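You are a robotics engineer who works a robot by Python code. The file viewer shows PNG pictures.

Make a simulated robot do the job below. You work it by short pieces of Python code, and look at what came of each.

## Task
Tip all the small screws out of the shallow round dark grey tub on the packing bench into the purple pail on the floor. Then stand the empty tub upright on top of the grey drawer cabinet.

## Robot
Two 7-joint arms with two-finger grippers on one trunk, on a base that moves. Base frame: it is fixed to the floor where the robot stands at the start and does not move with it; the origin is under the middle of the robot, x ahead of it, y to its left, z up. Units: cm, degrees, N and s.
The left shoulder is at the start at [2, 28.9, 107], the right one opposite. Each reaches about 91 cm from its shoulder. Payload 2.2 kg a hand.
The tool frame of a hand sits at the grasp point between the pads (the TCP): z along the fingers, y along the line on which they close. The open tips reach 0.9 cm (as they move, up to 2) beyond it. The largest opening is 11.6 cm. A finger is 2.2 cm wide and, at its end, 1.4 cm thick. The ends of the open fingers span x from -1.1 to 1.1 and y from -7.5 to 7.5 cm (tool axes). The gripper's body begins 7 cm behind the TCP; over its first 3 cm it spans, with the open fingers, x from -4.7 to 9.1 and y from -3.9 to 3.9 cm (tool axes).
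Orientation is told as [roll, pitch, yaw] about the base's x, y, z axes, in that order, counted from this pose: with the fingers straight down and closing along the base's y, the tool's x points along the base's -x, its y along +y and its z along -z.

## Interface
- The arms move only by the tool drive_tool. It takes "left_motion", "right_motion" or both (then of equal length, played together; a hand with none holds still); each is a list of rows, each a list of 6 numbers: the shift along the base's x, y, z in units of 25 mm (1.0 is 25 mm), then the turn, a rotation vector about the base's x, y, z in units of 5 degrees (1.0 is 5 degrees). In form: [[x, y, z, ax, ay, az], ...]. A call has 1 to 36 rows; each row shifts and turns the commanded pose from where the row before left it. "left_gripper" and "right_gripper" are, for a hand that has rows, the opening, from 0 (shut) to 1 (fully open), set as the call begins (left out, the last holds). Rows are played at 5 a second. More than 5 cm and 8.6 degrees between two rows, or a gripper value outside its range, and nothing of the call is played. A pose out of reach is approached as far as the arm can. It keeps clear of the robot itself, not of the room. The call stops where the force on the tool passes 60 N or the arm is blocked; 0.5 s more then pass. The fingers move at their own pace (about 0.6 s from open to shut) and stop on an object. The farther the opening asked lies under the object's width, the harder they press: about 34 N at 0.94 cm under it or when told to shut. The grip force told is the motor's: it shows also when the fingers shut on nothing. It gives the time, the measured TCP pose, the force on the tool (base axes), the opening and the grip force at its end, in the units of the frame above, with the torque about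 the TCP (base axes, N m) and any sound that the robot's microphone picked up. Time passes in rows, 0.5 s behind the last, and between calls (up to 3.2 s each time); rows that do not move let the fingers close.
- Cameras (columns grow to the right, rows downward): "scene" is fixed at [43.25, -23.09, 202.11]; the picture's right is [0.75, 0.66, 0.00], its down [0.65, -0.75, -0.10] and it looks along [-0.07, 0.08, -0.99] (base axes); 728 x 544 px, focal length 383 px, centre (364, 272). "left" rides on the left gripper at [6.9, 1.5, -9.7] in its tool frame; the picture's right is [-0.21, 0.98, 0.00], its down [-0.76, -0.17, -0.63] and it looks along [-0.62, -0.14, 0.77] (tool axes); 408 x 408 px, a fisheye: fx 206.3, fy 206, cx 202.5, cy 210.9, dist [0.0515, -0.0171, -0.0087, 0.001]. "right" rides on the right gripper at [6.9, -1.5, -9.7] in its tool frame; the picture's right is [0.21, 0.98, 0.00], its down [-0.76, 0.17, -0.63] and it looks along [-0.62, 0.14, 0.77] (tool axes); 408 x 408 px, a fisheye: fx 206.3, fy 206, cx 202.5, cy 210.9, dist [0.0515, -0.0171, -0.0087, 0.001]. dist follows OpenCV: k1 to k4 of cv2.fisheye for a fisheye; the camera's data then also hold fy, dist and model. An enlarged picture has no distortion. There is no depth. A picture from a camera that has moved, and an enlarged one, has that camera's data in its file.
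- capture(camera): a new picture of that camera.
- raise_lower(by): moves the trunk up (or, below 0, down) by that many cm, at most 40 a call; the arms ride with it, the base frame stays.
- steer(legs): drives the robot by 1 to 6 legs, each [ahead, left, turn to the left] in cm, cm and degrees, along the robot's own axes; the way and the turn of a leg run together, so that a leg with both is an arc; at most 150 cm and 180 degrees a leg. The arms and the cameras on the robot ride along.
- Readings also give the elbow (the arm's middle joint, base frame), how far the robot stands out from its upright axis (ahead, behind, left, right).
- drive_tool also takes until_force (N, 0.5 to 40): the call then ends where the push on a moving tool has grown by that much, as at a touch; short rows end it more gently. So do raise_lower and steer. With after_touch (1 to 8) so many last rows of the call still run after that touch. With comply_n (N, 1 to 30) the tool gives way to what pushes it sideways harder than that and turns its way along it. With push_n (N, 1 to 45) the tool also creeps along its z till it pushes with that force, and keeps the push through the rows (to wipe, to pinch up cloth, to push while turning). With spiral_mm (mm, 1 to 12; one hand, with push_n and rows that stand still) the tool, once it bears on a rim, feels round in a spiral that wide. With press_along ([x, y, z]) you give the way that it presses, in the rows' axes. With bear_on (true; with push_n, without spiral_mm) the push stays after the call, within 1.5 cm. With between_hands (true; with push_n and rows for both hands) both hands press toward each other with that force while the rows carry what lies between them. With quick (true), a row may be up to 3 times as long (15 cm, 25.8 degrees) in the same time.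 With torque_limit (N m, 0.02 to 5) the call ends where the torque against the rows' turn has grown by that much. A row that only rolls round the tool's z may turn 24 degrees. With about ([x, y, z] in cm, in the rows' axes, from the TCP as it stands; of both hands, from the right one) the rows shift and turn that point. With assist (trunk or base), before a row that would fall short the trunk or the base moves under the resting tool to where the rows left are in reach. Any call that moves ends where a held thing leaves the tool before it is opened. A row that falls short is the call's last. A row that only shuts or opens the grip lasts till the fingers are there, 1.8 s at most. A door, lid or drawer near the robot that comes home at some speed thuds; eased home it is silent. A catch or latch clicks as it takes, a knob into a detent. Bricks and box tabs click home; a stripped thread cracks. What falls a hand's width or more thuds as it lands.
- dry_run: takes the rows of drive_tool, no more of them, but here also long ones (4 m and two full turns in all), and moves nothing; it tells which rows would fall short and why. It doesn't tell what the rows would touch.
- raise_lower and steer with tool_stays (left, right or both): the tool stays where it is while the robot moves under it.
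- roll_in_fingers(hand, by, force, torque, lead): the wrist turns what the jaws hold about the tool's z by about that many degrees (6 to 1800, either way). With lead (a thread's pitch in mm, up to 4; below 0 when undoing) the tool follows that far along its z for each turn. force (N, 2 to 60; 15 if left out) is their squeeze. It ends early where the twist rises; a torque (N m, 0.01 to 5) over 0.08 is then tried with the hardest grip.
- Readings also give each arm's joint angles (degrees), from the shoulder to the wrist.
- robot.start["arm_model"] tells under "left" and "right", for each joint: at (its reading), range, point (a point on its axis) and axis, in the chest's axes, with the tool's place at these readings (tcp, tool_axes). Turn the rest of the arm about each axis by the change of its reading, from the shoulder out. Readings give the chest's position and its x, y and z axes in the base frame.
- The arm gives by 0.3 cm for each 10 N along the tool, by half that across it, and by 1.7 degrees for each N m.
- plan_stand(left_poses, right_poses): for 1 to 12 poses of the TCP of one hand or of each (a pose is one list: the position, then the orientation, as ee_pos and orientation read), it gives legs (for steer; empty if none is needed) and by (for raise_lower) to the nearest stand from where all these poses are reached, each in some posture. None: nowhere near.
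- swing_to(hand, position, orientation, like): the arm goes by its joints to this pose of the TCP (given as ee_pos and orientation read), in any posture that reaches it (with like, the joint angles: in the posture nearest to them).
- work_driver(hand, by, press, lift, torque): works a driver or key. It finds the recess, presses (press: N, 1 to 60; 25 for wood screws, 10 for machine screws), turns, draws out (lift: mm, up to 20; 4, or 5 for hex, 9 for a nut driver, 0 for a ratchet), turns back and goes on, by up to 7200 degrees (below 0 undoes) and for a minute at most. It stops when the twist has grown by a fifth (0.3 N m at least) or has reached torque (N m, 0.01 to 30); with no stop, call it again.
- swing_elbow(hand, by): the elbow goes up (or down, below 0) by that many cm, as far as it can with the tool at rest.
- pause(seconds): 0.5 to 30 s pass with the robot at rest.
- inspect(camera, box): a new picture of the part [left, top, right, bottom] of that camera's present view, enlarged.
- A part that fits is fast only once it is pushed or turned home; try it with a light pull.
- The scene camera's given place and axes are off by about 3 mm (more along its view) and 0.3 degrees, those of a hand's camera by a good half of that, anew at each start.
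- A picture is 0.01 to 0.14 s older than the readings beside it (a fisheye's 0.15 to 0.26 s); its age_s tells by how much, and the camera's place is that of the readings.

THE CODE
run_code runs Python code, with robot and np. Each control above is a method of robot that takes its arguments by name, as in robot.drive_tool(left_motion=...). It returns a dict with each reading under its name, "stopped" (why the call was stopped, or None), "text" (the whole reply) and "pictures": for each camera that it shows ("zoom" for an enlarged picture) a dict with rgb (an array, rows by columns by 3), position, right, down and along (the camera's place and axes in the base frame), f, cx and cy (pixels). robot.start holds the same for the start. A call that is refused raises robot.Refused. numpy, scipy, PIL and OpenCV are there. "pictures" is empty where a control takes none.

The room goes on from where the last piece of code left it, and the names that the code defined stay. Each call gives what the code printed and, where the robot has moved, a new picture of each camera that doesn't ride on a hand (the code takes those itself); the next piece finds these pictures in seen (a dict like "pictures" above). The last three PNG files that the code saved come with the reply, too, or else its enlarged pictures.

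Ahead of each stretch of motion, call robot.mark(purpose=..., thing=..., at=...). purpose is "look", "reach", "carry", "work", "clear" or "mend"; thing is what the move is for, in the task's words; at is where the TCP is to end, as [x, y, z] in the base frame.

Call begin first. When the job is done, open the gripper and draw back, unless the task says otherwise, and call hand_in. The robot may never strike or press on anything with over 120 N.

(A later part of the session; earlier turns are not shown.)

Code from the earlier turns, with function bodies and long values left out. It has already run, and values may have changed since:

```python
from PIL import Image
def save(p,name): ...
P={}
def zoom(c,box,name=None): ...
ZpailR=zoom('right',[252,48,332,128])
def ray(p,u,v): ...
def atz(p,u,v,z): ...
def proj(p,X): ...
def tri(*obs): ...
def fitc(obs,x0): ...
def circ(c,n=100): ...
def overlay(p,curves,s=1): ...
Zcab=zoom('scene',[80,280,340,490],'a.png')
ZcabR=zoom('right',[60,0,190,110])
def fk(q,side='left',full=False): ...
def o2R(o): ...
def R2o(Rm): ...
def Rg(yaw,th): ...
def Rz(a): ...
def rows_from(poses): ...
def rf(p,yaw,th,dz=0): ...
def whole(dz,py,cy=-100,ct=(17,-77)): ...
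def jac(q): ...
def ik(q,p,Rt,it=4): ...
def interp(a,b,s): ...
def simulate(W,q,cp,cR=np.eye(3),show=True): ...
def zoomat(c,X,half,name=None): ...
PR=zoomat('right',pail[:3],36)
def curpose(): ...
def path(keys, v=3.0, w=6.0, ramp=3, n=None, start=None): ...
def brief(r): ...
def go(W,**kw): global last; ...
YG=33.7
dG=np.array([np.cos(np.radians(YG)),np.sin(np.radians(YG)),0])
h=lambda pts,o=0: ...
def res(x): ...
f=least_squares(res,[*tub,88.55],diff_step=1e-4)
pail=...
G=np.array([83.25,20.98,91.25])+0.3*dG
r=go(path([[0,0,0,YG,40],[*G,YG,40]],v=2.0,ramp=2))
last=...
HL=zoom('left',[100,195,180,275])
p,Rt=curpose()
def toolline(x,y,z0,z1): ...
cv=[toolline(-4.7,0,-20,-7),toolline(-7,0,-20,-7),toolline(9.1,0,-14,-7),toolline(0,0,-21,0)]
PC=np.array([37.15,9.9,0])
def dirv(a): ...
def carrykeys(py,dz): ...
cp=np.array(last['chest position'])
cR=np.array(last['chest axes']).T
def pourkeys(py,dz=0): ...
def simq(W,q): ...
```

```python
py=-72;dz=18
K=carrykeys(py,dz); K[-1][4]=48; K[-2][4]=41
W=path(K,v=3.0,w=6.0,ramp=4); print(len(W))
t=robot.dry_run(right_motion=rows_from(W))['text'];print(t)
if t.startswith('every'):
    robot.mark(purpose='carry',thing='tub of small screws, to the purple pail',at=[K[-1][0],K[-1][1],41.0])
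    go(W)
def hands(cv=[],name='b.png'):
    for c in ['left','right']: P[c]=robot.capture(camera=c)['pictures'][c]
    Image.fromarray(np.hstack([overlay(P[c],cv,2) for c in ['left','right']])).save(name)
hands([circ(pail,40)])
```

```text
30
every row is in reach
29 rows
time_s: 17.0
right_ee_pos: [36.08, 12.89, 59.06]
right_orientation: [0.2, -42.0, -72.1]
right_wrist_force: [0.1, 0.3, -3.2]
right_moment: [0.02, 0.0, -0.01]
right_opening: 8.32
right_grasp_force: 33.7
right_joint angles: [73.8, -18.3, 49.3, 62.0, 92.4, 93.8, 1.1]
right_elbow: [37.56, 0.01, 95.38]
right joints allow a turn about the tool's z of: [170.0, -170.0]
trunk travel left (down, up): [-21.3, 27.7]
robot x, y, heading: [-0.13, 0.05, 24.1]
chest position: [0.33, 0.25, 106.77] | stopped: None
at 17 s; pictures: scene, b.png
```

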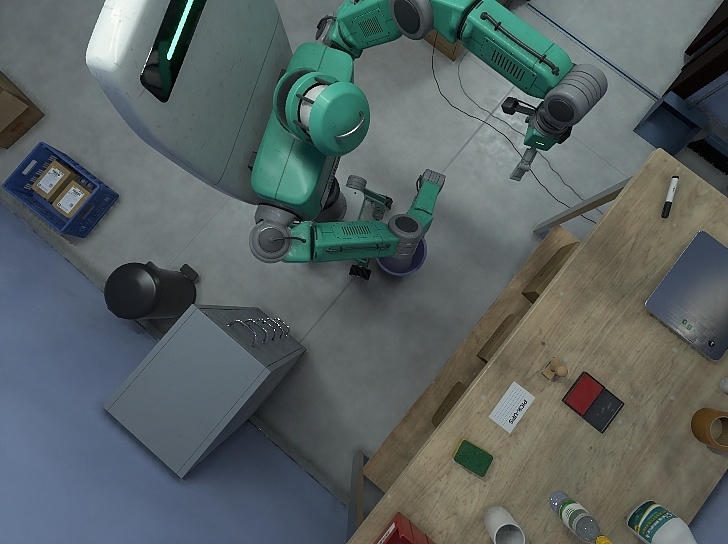

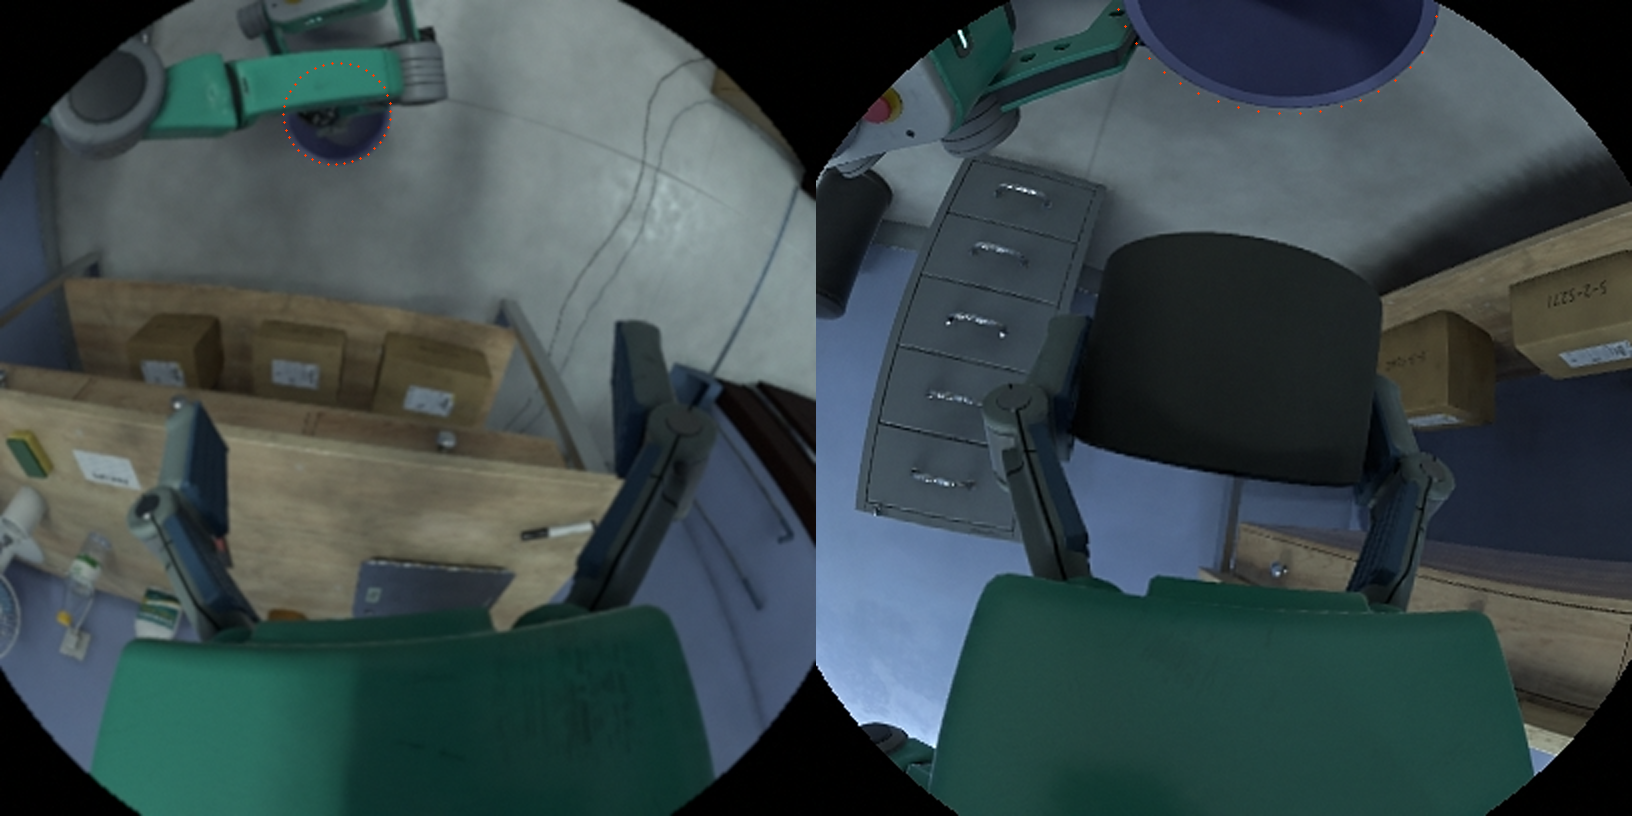

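```python
CabF=zoom('right',[10,60,160,290]); Pcarry=P['right']; PZ1=zoom('right',[150,0,320,70])
robot.mark(purpose='carry',thing='tub of small screws, to the purple pail',at=[36.1,12.9,41.0])
last=robot.raise_lower(by=-18);brief(last)
hands([circ(pail,40)])
zoom('scene',[330,190,470,300],'a.png');save(CabF,'c.png')
```

```text
time_s: 19.7
right_ee_pos: [36.01, 12.98, 41.27]
right_orientation: [0.2, -42.3, -72.0]
right_wrist_force: [-0.7, 0.0, -2.6]
right_moment: [-0.01, 0.0, -0.01]
right_opening: 8.32
right_grasp_force: 34.0
right_joint angles: [73.5, -18.2, 49.7, 61.4, 92.1, 94.2, 0.7]
right_elbow: [37.08, -0.04, 77.11]
trunk travel left (down, up): [-3.3, 45.7]
robot x, y, heading: [-0.13, 0.05, 24.1]
chest position: [0.3, 0.24, 88.92] | stopped: None
at 20 s; pictures: scene, b.png, a.png, c.png
```

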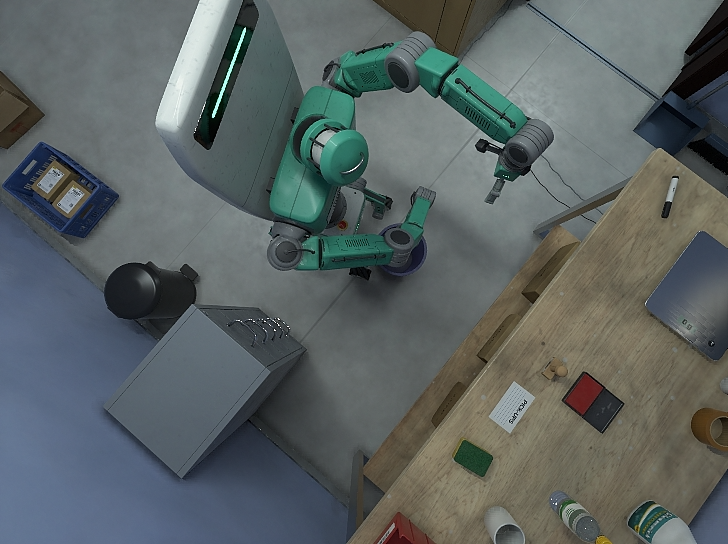

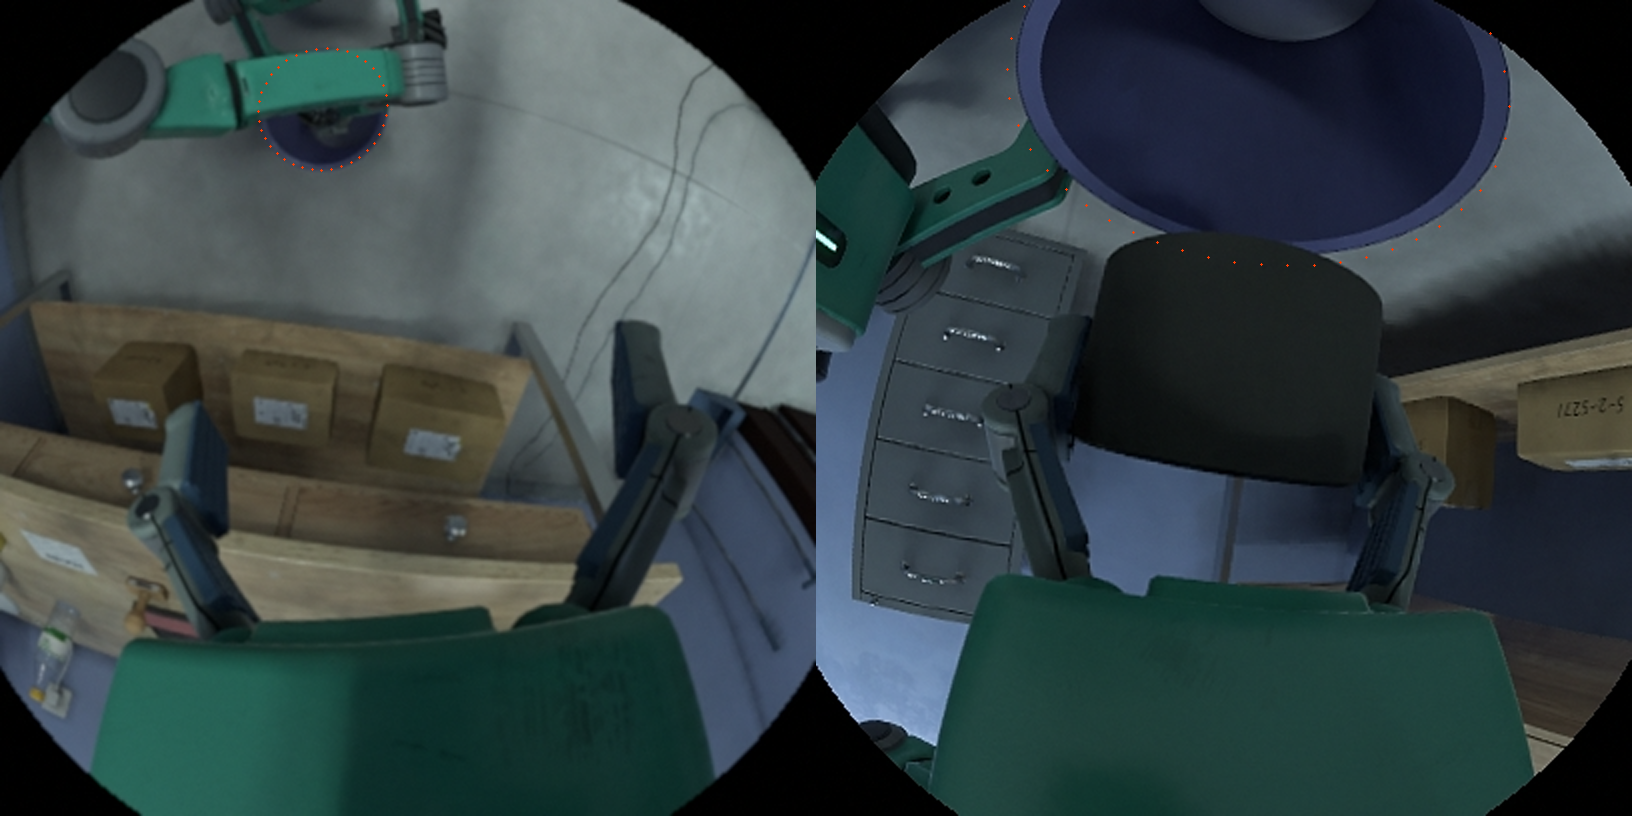

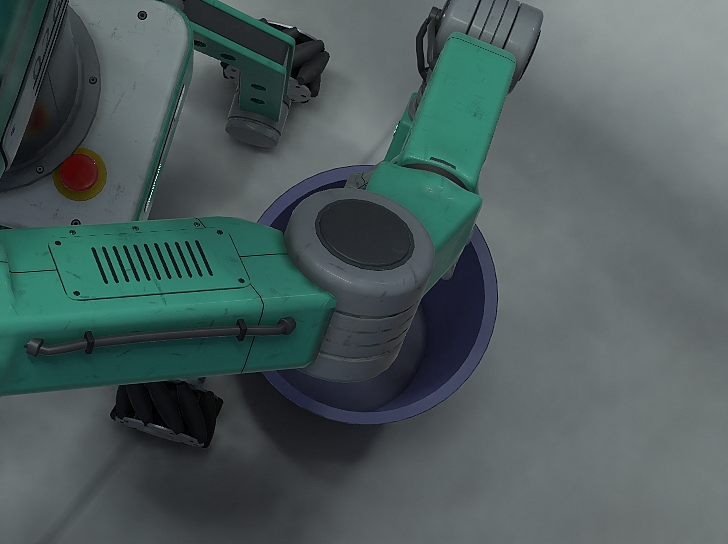

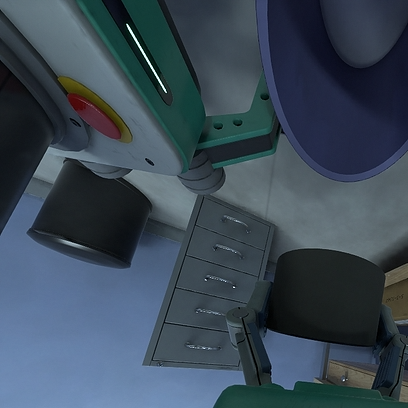

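```python
pail2,e=fitc([(P['right'],h([(1017,70),(1030,10),(1045,150),(1110,205),(1330,252),(1440,215),(1498,150),(1510,95)],816)),
 (Pcarry,h([(1130,20),(1180,75),(1285,108),(1370,92),(1420,55)],816)),
 (PR,h([(1225,243),(1377,430),(1135,724),(984,535)],816)),(ZpailR,[(612-408,144),(673-408,205),(560-408,343),(503-408,275)])],pail);print(pail2,e)
print('cab corner',tri((Zcab,319,62),(Pcarry,(856-816)/2,510/2),(P['right'],(853-816)/2,599/2)))
cp=np.array(last['chest position']); cR=np.array(last['chest axes']).T
PC=np.array([*(0.5*(pail2[:2]+pail[:2])),0])
for y in [-66,-72,-77,-82]:
    K=pourkeys(y); K[0][3:]=[-72,48]
    B=path(K,n=24); Q,E=simq(B,last['right_joint angles'])
    back=path([K[-1],[*(PC+[0,0,42]),y,135],[*(PC+[3,-8,52]),y,75],[48,-20,62],][:3]+[[48,-20,64,y,40]],n=12,start=B[-1])
    print(y,robot.dry_run(right_motion=rows_from(B+back[1:]))['text'],Q[-1].round(),'step',np.abs(np.diff(Q,axis=0)).max(0).round())
```

```text
[37.1  10.42 26.6  12.27] [-0.14 -0.25  0.07 -0.11 -0.12 -0.13 -0.16 -0.16 -0.    0.14  0.23  0.18  0.16 -0.11  0.28  0.21 -0.26  0.19  0.01 -0.05  0.02]
cab corner (array([ -0.11, -57.67,  77.75]), [np.float64(0.03), np.float64(0.12), np.float64(0.12)])
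-66 every row is in reach [  20.   22.  121.   60.  144.   58. -128.] step [10.  5. 15.  4. 19.  8. 25.]
-72 every row is in reach [ 53.  20.  47.  64.  52. -58.   7.] step [ 2.  3.  5.  4.  3. 11.  3.]
-77 every row is in reach [ 44.  27.  67.  67.  38. -49.  10.] step [2. 3. 2. 3. 4. 9. 2.]
-82 every row is in reach [ 33.  30.  86.  70.  24. -41.  14.] step [4. 3. 4. 3. 6. 8. 2.]
at 20 s; pictures: scene
```

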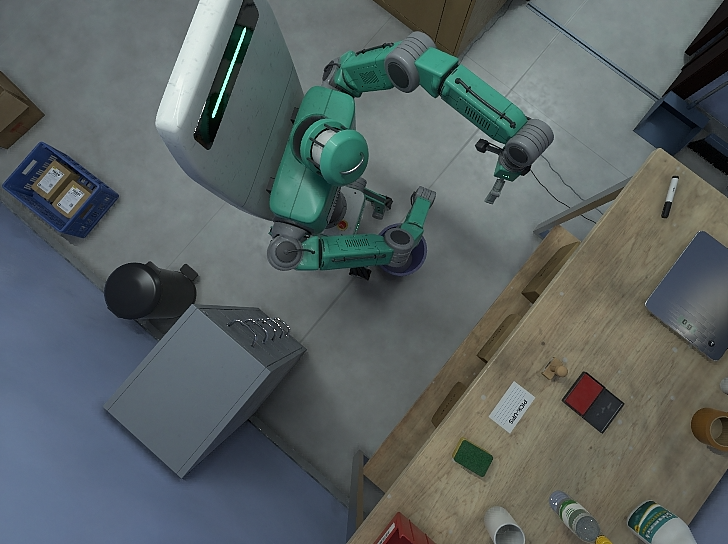

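```python
py=-76
K=pourkeys(py,-0.4); K[0][3:]=[-72,48]; Kp=K
B=path(K,n=36,v=2.0,w=5.0,ramp=2)
t=robot.dry_run(right_motion=rows_from(B))['text'];print(t)
if t.startswith('every'):
    robot.mark(purpose='work',thing='small screws, out of the tub into the purple pail',at=[float(x) for x in K[-1][:3]])
    go(B)
hands()
zoom('scene',[330,190,470,300],'a.png');zoomat('left',[37,10,27],45,'c.png');
```

```text
every row is in reach
36 rows
time_s: 28.2
right_ee_pos: [37.1, 11.02, 34.98]
right_orientation: [-9.2, 87.5, -85.1]
right_wrist_force: [0.1, -0.1, -0.9]
right_moment: [0.02, 0.0, 0.01]
right_opening: 8.23
right_grasp_force: 33.9
right_joint angles: [44.5, 25.8, 65.2, 65.9, 38.5, -50.5, 10.3]
right_elbow: [40.02, -28.2, 63.59]
right joints allow a turn about the tool's z of: [170.0, -230.0]
trunk travel left (down, up): [-3.3, 45.7]
robot x, y, heading: [-0.13, 0.05, 24.1]
chest position: [0.29, 0.01, 88.86] | stopped: None
at 28 s; pictures: scene, b.png, a.png, c.png
```

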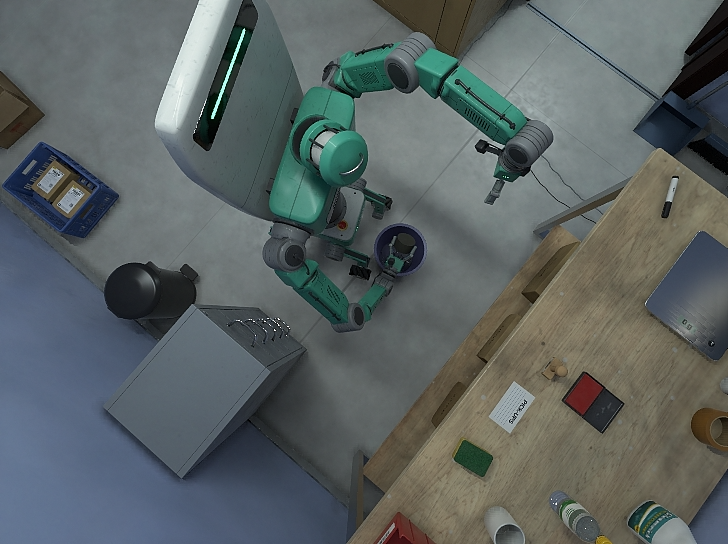

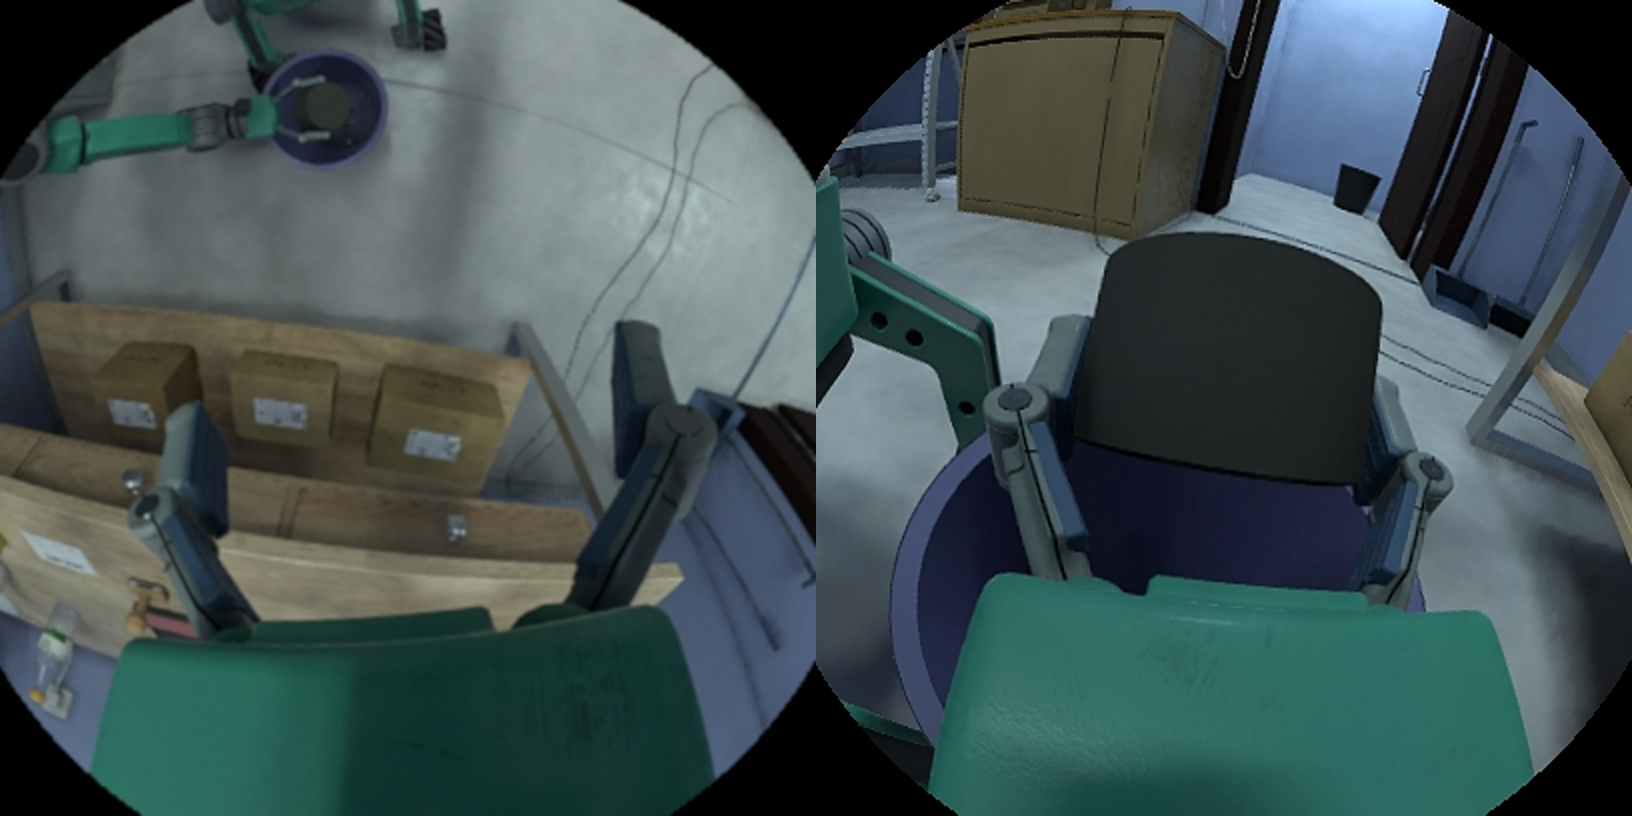

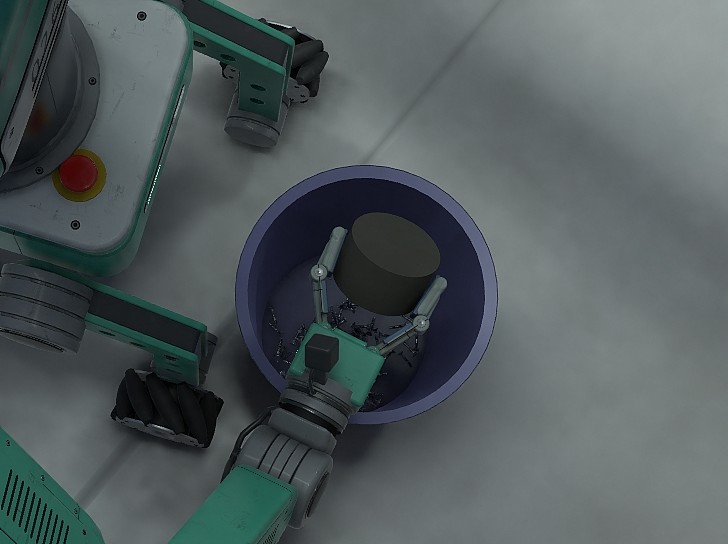

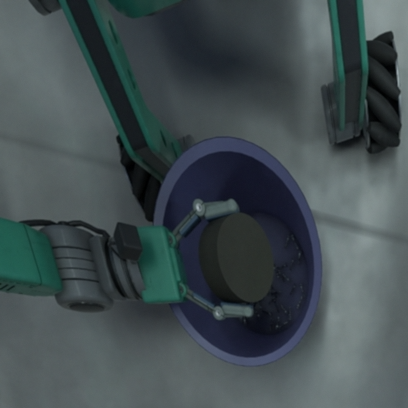

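```python
def legs2(up,cy,ct,mid,my):
    K1=[Kp[-1],[*(PC+[0,0,40]),py,140],[*(PC+[2,-3,47]),py,90],[*mid,my,40]]
    m=np.array(mid,float); o=np.array([0,0,up])
    e=np.array([*ct,85.])-o
    K2=[[*m,my,40],[44,-42,91-up,(my*2+cy)/3,40],[ct[0]+9,ct[1]+9,90-up,(my+4*cy)/5,40],[*e,cy,40],[*(e-[0,0,5]),cy,40]]
    K3=[K2[-1],[*(e-[0,0,4]-12*Rg(cy,50)[:,2]),cy,40]]
    return K1,K2,K3
for up,cy,ct,mid,my in [(30,-100,(18,-76),(47,-16,57),-76),(30,-90,(18,-77),(47,-16,57),-76),(30,-115,(18,-76),(47,-16,57),-76),(36,-100,(18,-76),(47,-16,53),-76),(24,-100,(18,-77),(47,-16,62),-76)]:
    K1,K2,K3=legs2(up,cy,ct,mid,my)
    A=path(K1,n=18);B=path(K2,n=13,start=A[-1]);C=path(K3,n=3,start=B[-1])
    W=A+B[1:]+C[1:];Q,E=simq(W,last['right_joint angles'])
    print(up,cy,robot.dry_run(right_motion=rows_from(W))['text'][:130]);print('  mid',Q[18].round(),E[17].round(),'place',Q[31].round(),(E[30]+[0,0,up]).round(),'end',Q[-1].round(),'max',Q.max(0).round())
```

```text
30 -100 every row is in reach
  mid [104.  22.  39. 115.  90.  93.   6.] [ 49. -23.  95.] place [155.  74. -83. 113.  17.  48.  26.] [ 31. -57. 125.] end [155.  56. -83. 135.  18.  52.  29.] max [159.  74.  65. 138.  91.  93.  30.]
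30 -90 every row is in reach
  mid [104.  22.  39. 115.  90.  93.   6.] [ 49. -23.  95.] place [155.  76. -88. 112.   3.  52.  31.] [ 30. -57. 124.] end [155.  59. -90. 136.   1.  59.  34.] max [158.  76.  65. 139.  91.  93.  34.]
30 -115 every row is in reach
  mid [104.  22.  39. 115.  90.  93.   6.] [ 49. -23.  95.] place [155.  73. -79. 109.  40.  41.  17.] [ 31. -56. 126.] end [155.  53. -76. 128.  46.  42.  16.] max [160.  73.  65. 134.  91.  94.  18.]
36 -100 every row is in reach
  mid [ 99.  20.  37. 111.  87.  90.   7.] [ 50. -21.  92.] place [144.  83. -69. 105.  20.  50.  24.] [ 30. -58. 126.] end [145.  65. -72. 129.  20.  56.  31.] max [145.  83.  65. 132.  89.  90.  31.]
24 -100 every row is in reach
  mid [110.  25.  41. 119.  93.  96.   5.] [ 49. -24.  99.] place [156.  65. -89. 118.  13.  43.  30.] [ 32. -55. 124.] end [155.  45. -88. 138.  12.  43.  32.] max [169.  67.  65. 142.  94. 103.  32.]
at 28 s; pictures: scene
```

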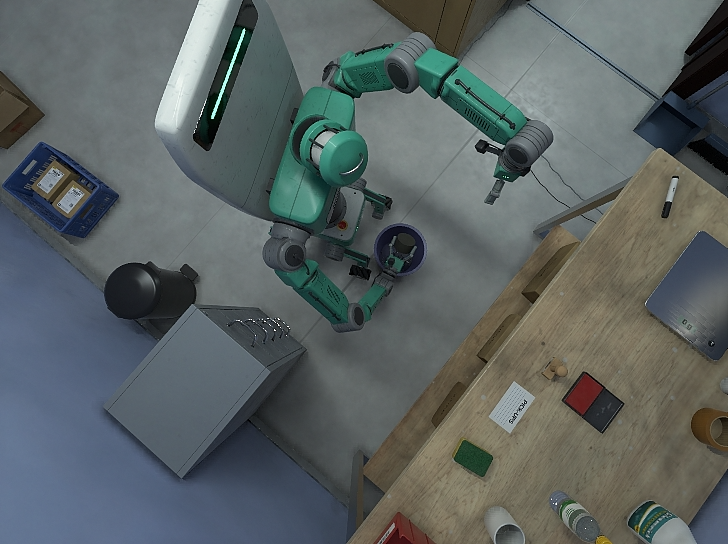

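```python
up=30;cy=-105;ct=(18,-76);mid=(61,-21,58);my=-76
K1=[Kp[-1],[*(PC+[0,0,39.5]),py,140],[*(PC+[3,-2,45]),py,90],[*mid,my,40]]
def K2f(o): return [[*mid,my,40],[52,-50,90-o,-85,40],[ct[0]+12,ct[1]+5,89-o,-99,40],[*ct,84.5-o,cy,40]]
A=path(K1,v=3.5,w=7.0,ramp=3)
B=path(K2f(up),n=8,start=A[-1]); B.append((B[-1][0]-[0,0,5],B[-1][1]))
print(len(A))
t=robot.dry_run(right_motion=rows_from(A+B[1:])[:36])['text'];print(t)
Q,E=simq(A+B[1:],last['right_joint angles']);print(Q[len(A)-1].round(),E[len(A)-2].round(),Q[-1].round(),Q.max(0).round())
if t.startswith('every'):
    robot.mark(purpose='carry',thing='empty tub, to the top of the grey drawer cabinet',at=[18,-76,81])
    go(A)
    hands()
    P['scene']=robot.capture(camera='scene')['pictures']['scene']
    zoomat('scene',last['right_ee_pos'],35,'a.png');zoomat('scene',[37,10,14],45,'c.png')
```

```text
28
every row is in reach
[106.  30.  34.  97.  84.  89. -17.] [ 49. -27.  96.] [155.  74. -82. 111.  25.  46.  23.] [159.  74.  65. 123.  90.  89.  26.]
27 rows
time_s: 34.2
right_ee_pos: [60.8, -20.86, 57.89]
right_orientation: [-0.2, -50.3, -75.9]
right_wrist_force: [-0.2, 1.0, -0.7]
right_moment: [0.0, 0.0, 0.04]
right_opening: 8.23
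right_grasp_force: 33.5
right_joint angles: [106.7, 29.8, 34.5, 98.1, 83.8, 90.2, -16.2]
right_elbow: [49.47, -28.12, 95.52]
right joints allow a turn about the tool's z of: [190.0, -150.0]
trunk travel left (down, up): [-3.3, 45.7]
robot x, y, heading: [-0.14, 0.05, 24.1]
chest position: [0.4, 0.0, 88.84] | stopped: None
at 34 s; pictures: scene, b.png, a.png, c.png
```

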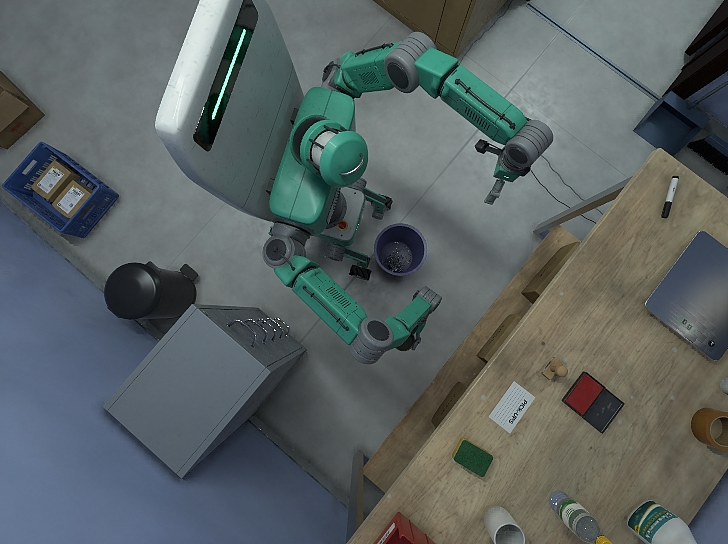

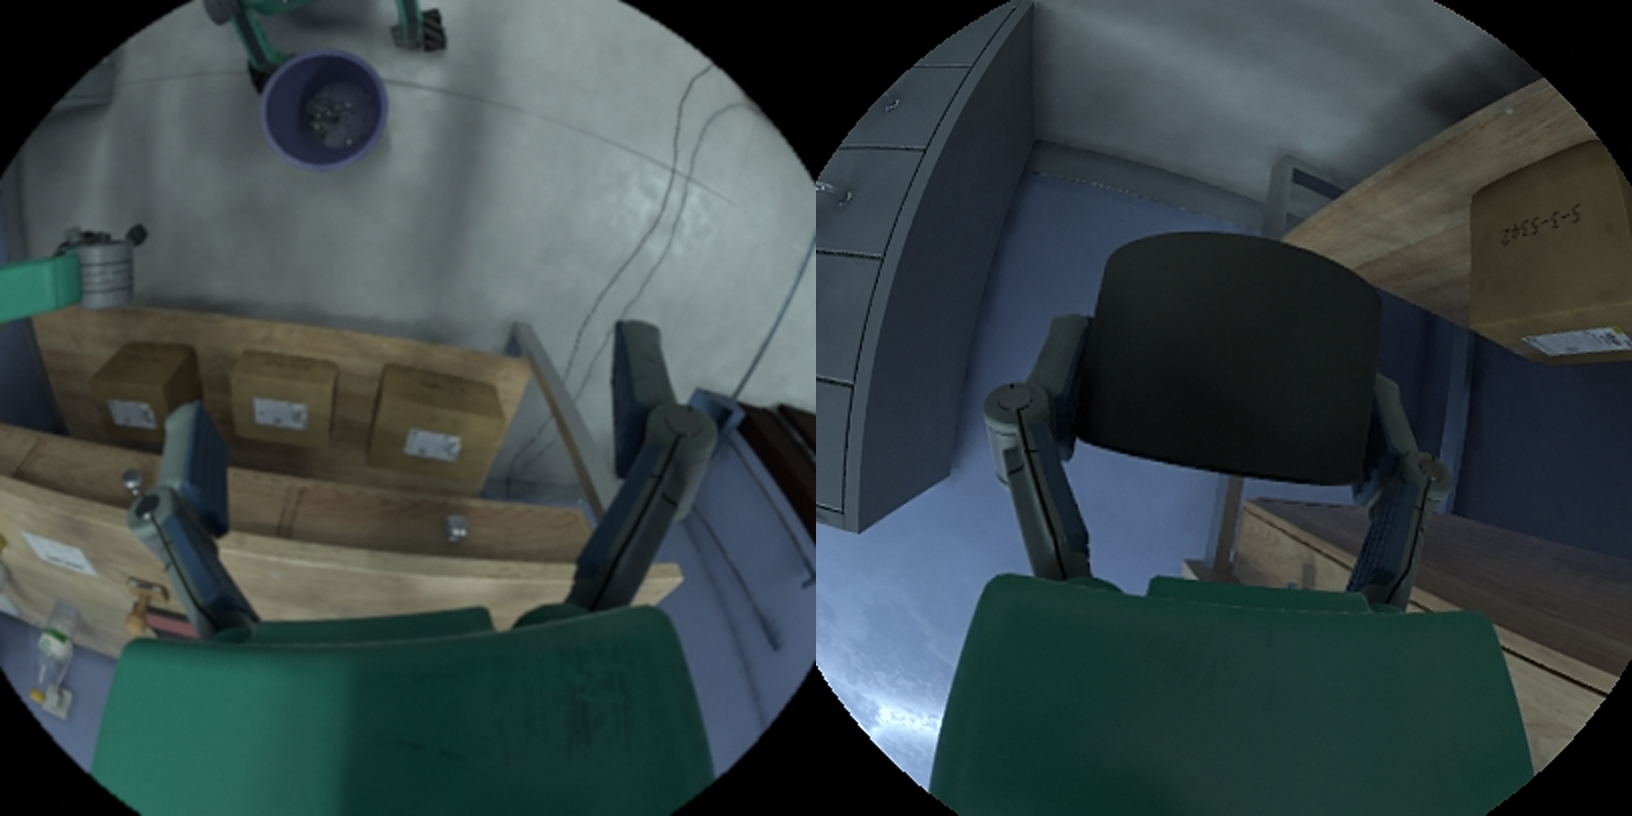

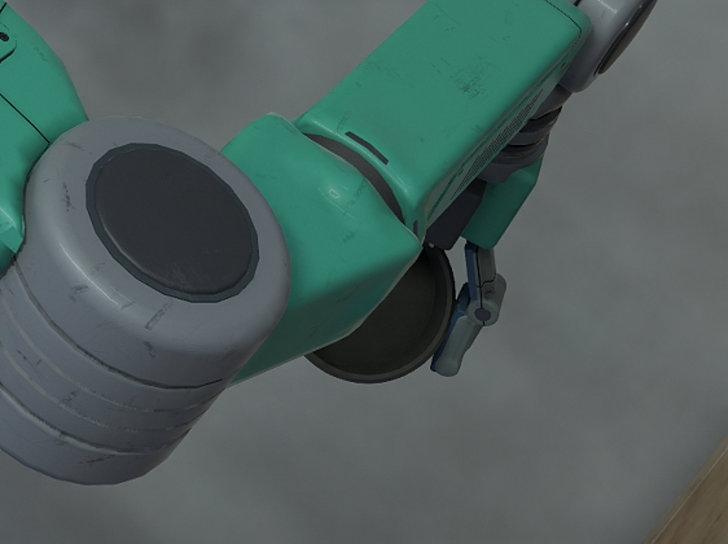

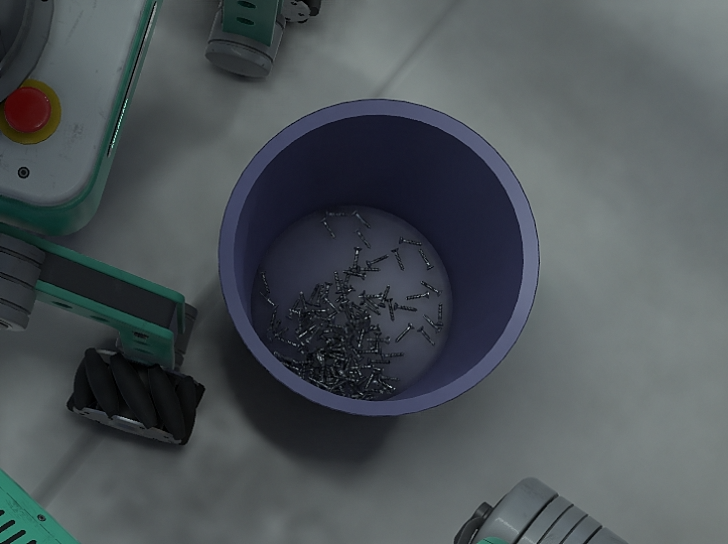

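```python
print('cab corner',tri((Zcab,521,238),(ZcabR,(1433-816)/2,345/2),(P['right'],(858-816)/2,533/2)))
robot.mark(purpose='carry',thing='empty tub, to the top of the grey drawer cabinet',at=[18,-76,81])
last=robot.raise_lower(by=30);brief(last)
cp=np.array(last['chest position']); cR=np.array(last['chest axes']).T
K=K2f(0);K[-1][2]=83.5
B=path(K,v=3.5,ramp=4)
t=robot.dry_run(right_motion=rows_from(B+[(B[-1][0]-[0,0,4],B[-1][1])]))['text'];print(t)
if t.startswith('every') and last['stopped'] is None:
    go(B)
    hands()
    zoomat('scene',last['right_ee_pos'],45,'a.png')
```

```text
cab corner (array([ 33.4 , -56.87,  77.51]), [np.float64(0.16), np.float64(0.29), np.float64(0.18)])
time_s: 38.3
right_ee_pos: [60.91, -21.1, 87.71]
right_orientation: [-0.2, -50.3, -76.0]
right_wrist_force: [0.0, 0.1, -0.9]
right_moment: [-0.01, 0.0, 0.01]
right_opening: 8.23
right_grasp_force: 33.4
right_joint angles: [106.2, 30.3, 35.2, 98.3, 83.2, 90.8, -16.1]
right_elbow: [49.61, -28.31, 125.55]
trunk travel left (down, up): [-33.3, 15.7]
robot x, y, heading: [-0.14, 0.05, 24.1]
chest position: [0.52, -0.03, 118.93] | stopped: None
every row is in reach
26 rows
time_s: 44.0
right_ee_pos: [17.95, -75.63, 83.8]
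right_orientation: [-0.3, -50.3, -104.3]
right_wrist_force: [0.5, -1.1, -0.2]
right_moment: [0.02, 0.02, -0.01]
right_opening: 8.23
right_grasp_force: 33.9
right_joint angles: [148.2, 66.7, -80.4, 118.1, 19.4, 44.0, 31.7]
right_elbow: [33.5, -54.38, 128.3]
right joints allow a turn about the tool's z of: [150.0, -360.0]
trunk travel left (down, up): [-33.3, 15.7]
robot x, y, heading: [-0.14, 0.05, 24.1]
chest position: [0.43, -0.43, 118.78] | stopped: None
at 44 s; pictures: scene, b.png, a.png
```

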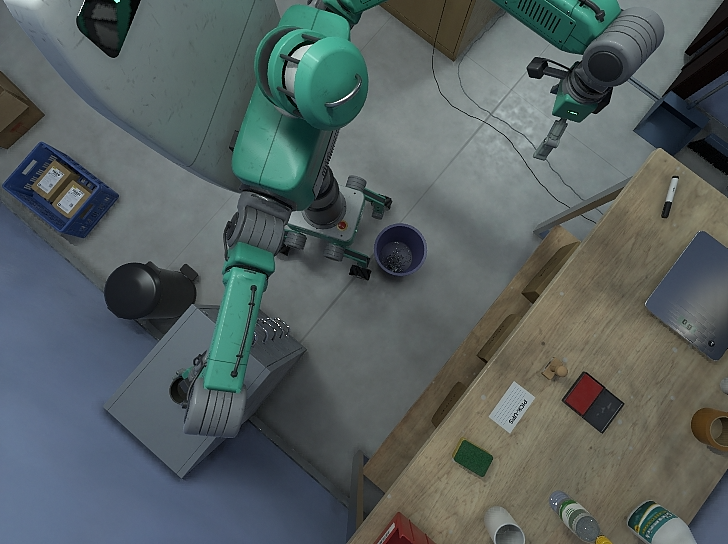

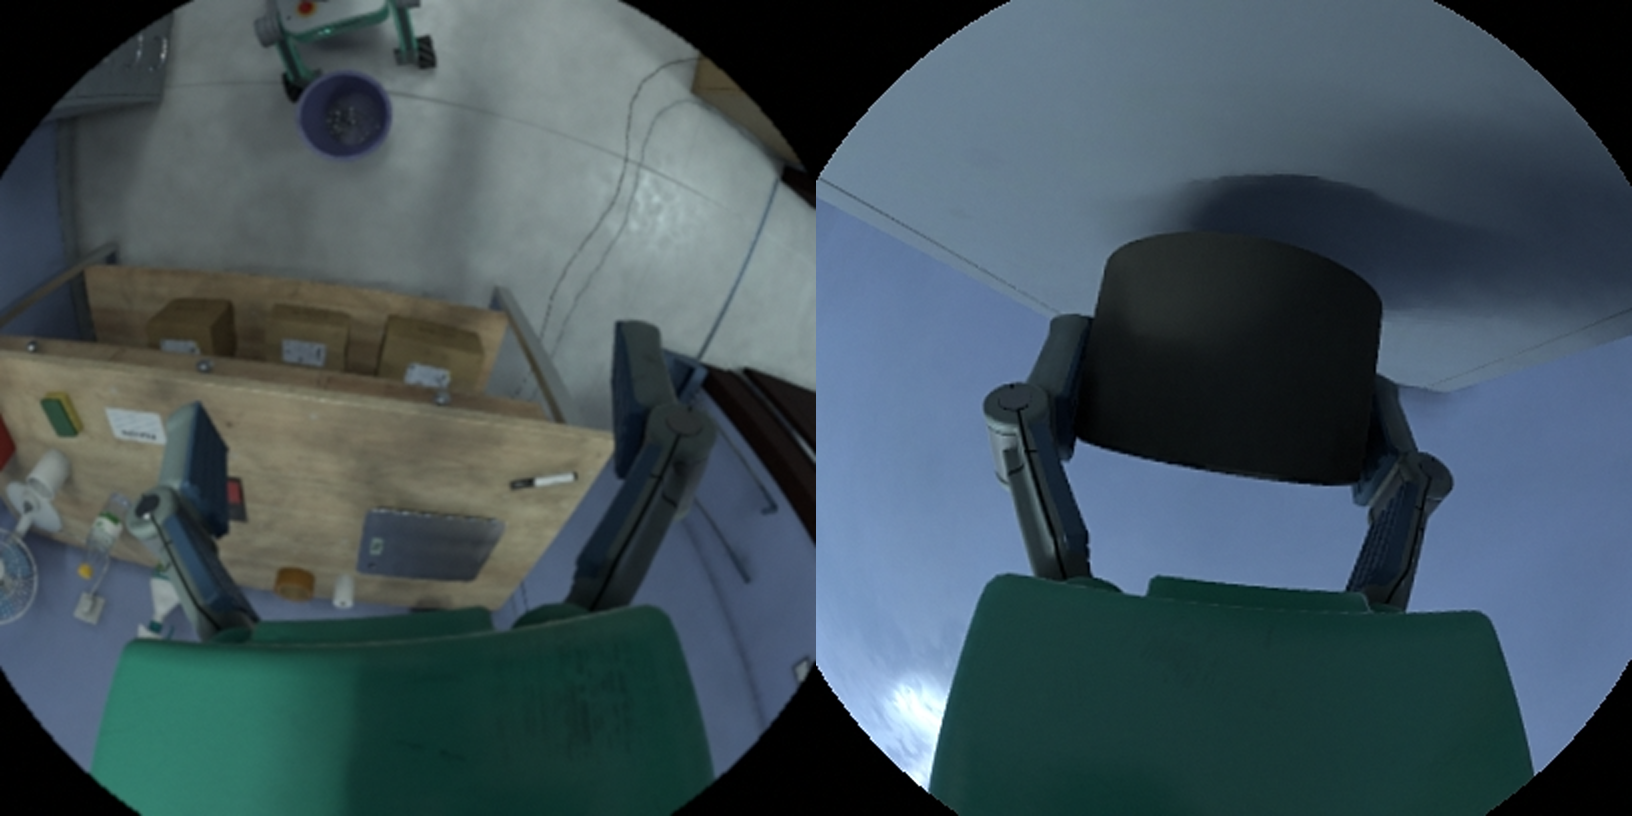

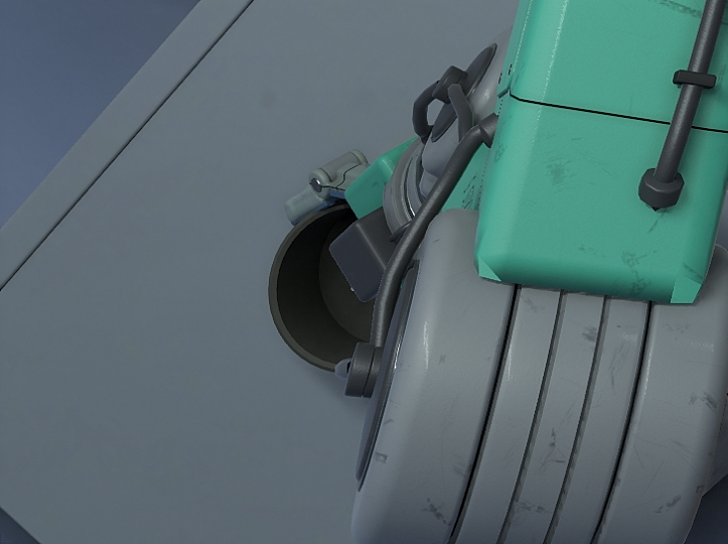

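```python
z=zoomat('scene',last['right_ee_pos'],18)
im=(255*(z['rgb']/255.)**0.6).astype(np.uint8);Image.fromarray(im).save('a.png')
print('far corner',tri((Zcab,292,515),(P['right'],(1448-816)/2,392/2)),tri((Zcab,86,328),(P['right'],(1448-816)/2,392/2)))
```

```text
far corner (array([ 34.65, -98.69,  77.89]), [np.float64(0.0), np.float64(0.0)]) (array([ 16.16, -83.56,  88.38]), [np.float64(12.77), np.float64(12.77)])
at 44 s; pictures: a.png
```

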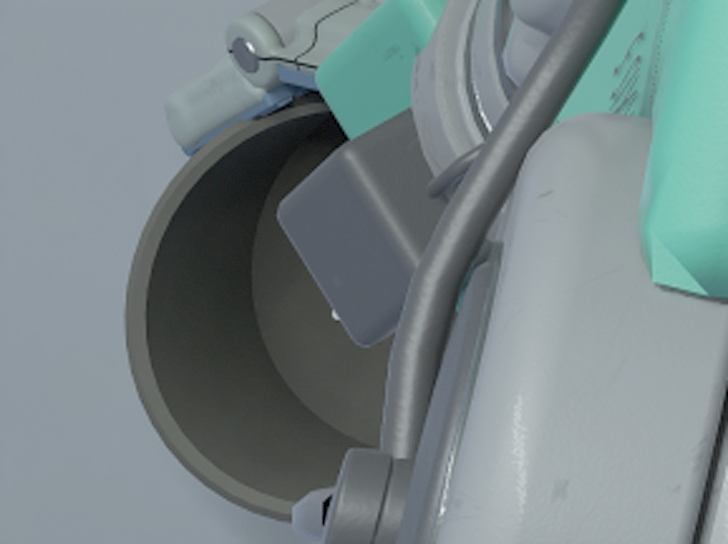

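```python
robot.mark(purpose='carry',thing='empty tub, onto the grey drawer cabinet',at=[18,-75.6,80.5])
rows=[[0,0,-d/2.5,0,0,0] for d in [0.5,0.5,0.5,0.5,0.4,0.3]+[0.2]*10]
last=robot.drive_tool(right_motion=rows,until_force=3);brief(last)
hands()
```

```text
time_s: 45.9
right_ee_pos: [18.06, -76.02, 81.23]
right_orientation: [-0.3, -50.3, -104.3]
right_wrist_force: [0.3, -0.3, 0.0]
right_moment: [0.01, 0.01, 0.04]
right_opening: 8.23
right_grasp_force: 34.1
right_joint angles: [147.2, 70.5, -77.7, 115.0, 21.3, 45.2, 29.6]
right_elbow: [33.05, -55.36, 126.21]
right joints allow a turn about the tool's z of: [150.0, -360.0]
trunk travel left (down, up): [-33.2, 15.8]
robot x, y, heading: [-0.13, 0.05, 24.1]
chest position: [0.41, -0.41, 118.78]
stopped in row 7 (right hand): the force on the tool changed by as much as was asked; the commanded pose now lies on the row's line, as far along as the tool got | stopped: stopped in row 7 (right hand): the force on the tool changed by as much as was asked; the commanded pose now lies on the row's line, as far along as the tool got
at 46 s; pictures: scene, b.png
```

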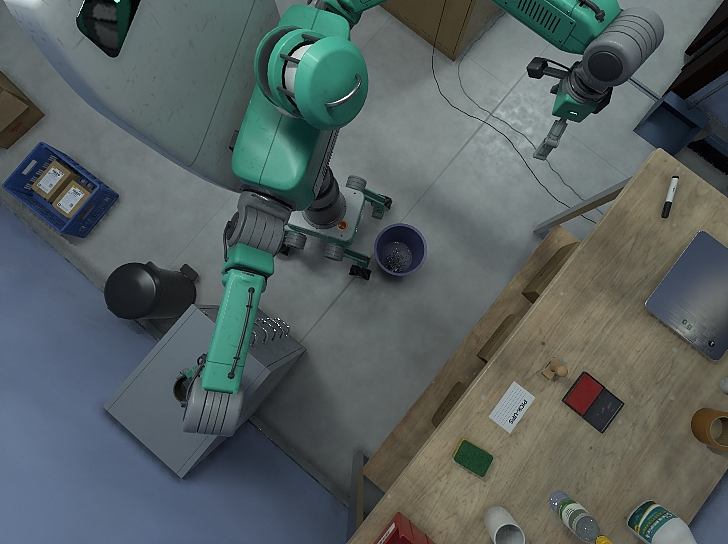

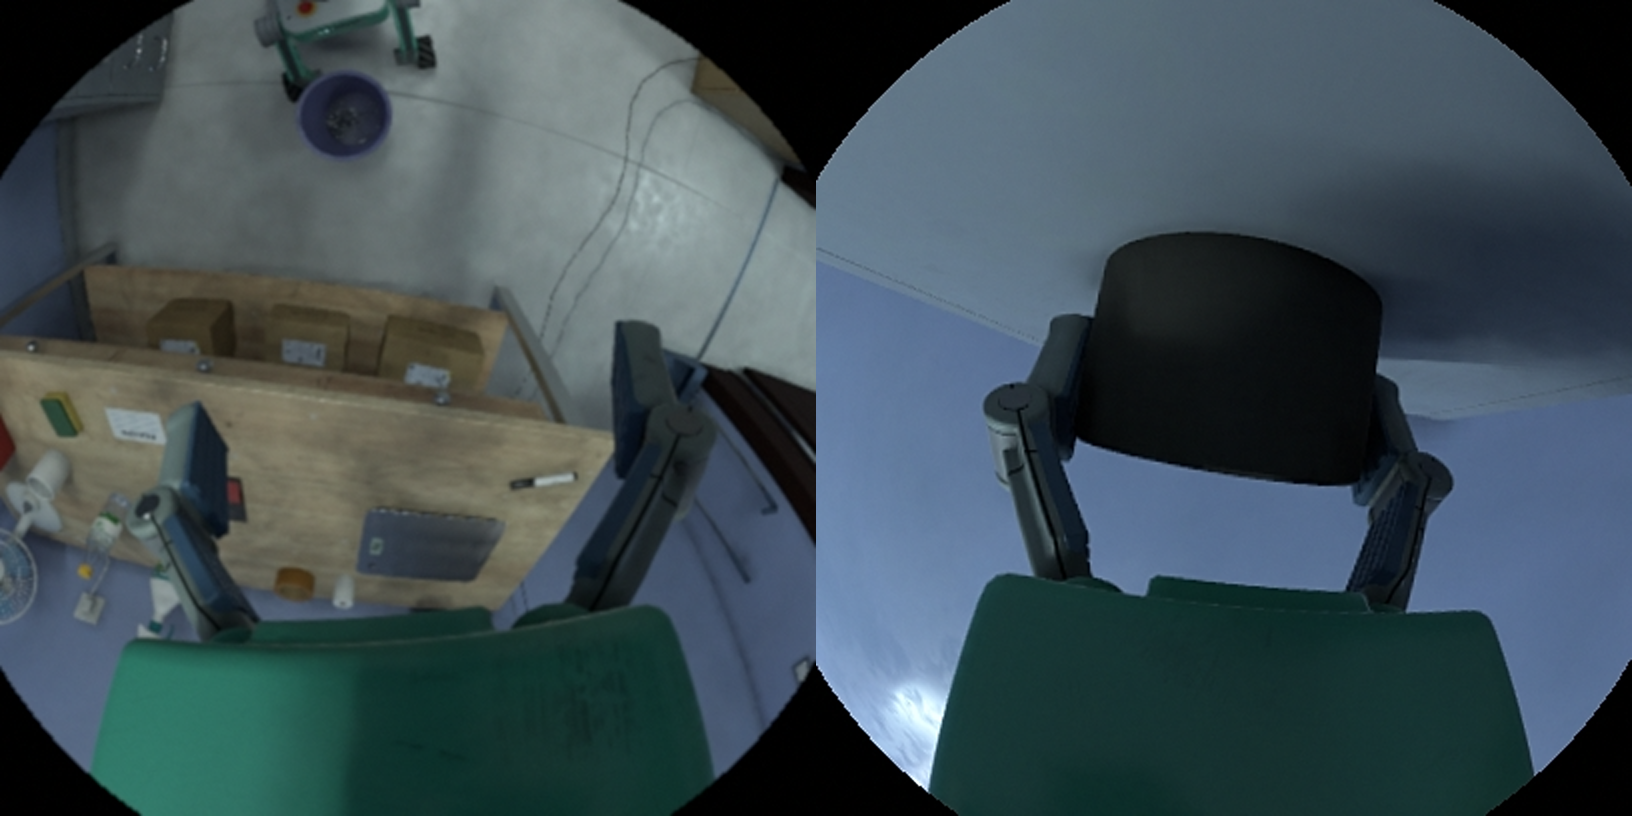

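```python
p,Rt=curpose(); d=dirv(-104.3)
K=[[0,0,0,-104.3,39.7],[*(p-4*d+[0,0,7]),-104.3,40],[28,-68,93,-99,42],[43,-62,94,-90,45]]
W=path(K,v=3.0,ramp=3); W=[W[0]]*4+W
Q,E=simq(W,last['right_joint angles']);print(Q.max(0).round(),E[-1].round())
t=robot.dry_run(right_motion=rows_from(W))['text'];print(t)
if t.startswith('every'):
    robot.mark(purpose='clear',thing='empty tub on the grey drawer cabinet',at=[43,-62,94])
    go(W,right_gripper=1.0)
    hands()
    z=zoomat('scene',[18,-76,81],30);Image.fromarray((255*(z['rgb']/255.)**0.7).astype(np.uint8)).save('a.png')
    zoom('scene',[310,180,500,325],'c.png')
```

```text
[149.  71. -52. 132.  49.  45.  32.] [ 44. -32. 139.]
every row is in reach
19 rows
time_s: 51.3
right_ee_pos: [42.54, -61.8, 94.0]
right_orientation: [0.0, -44.8, -90.4]
right_wrist_force: [0.5, 0.1, -0.4]
right_moment: [0.02, 0.0, 0.01]
right_opening: 11.43
right_grasp_force: 0.1
right_joint angles: [133.6, 25.7, -53.2, 126.5, 47.5, 21.8, 16.7]
right_elbow: [42.94, -32.32, 139.17]
right joints allow a turn about the tool's z of: [190.0, -360.0]
trunk travel left (down, up): [-33.2, 15.8]
robot x, y, heading: [-0.13, 0.05, 24.1]
chest position: [0.48, -0.27, 118.72] | stopped: None
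at 51 s; pictures: scene, b.png, a.png, c.png
```

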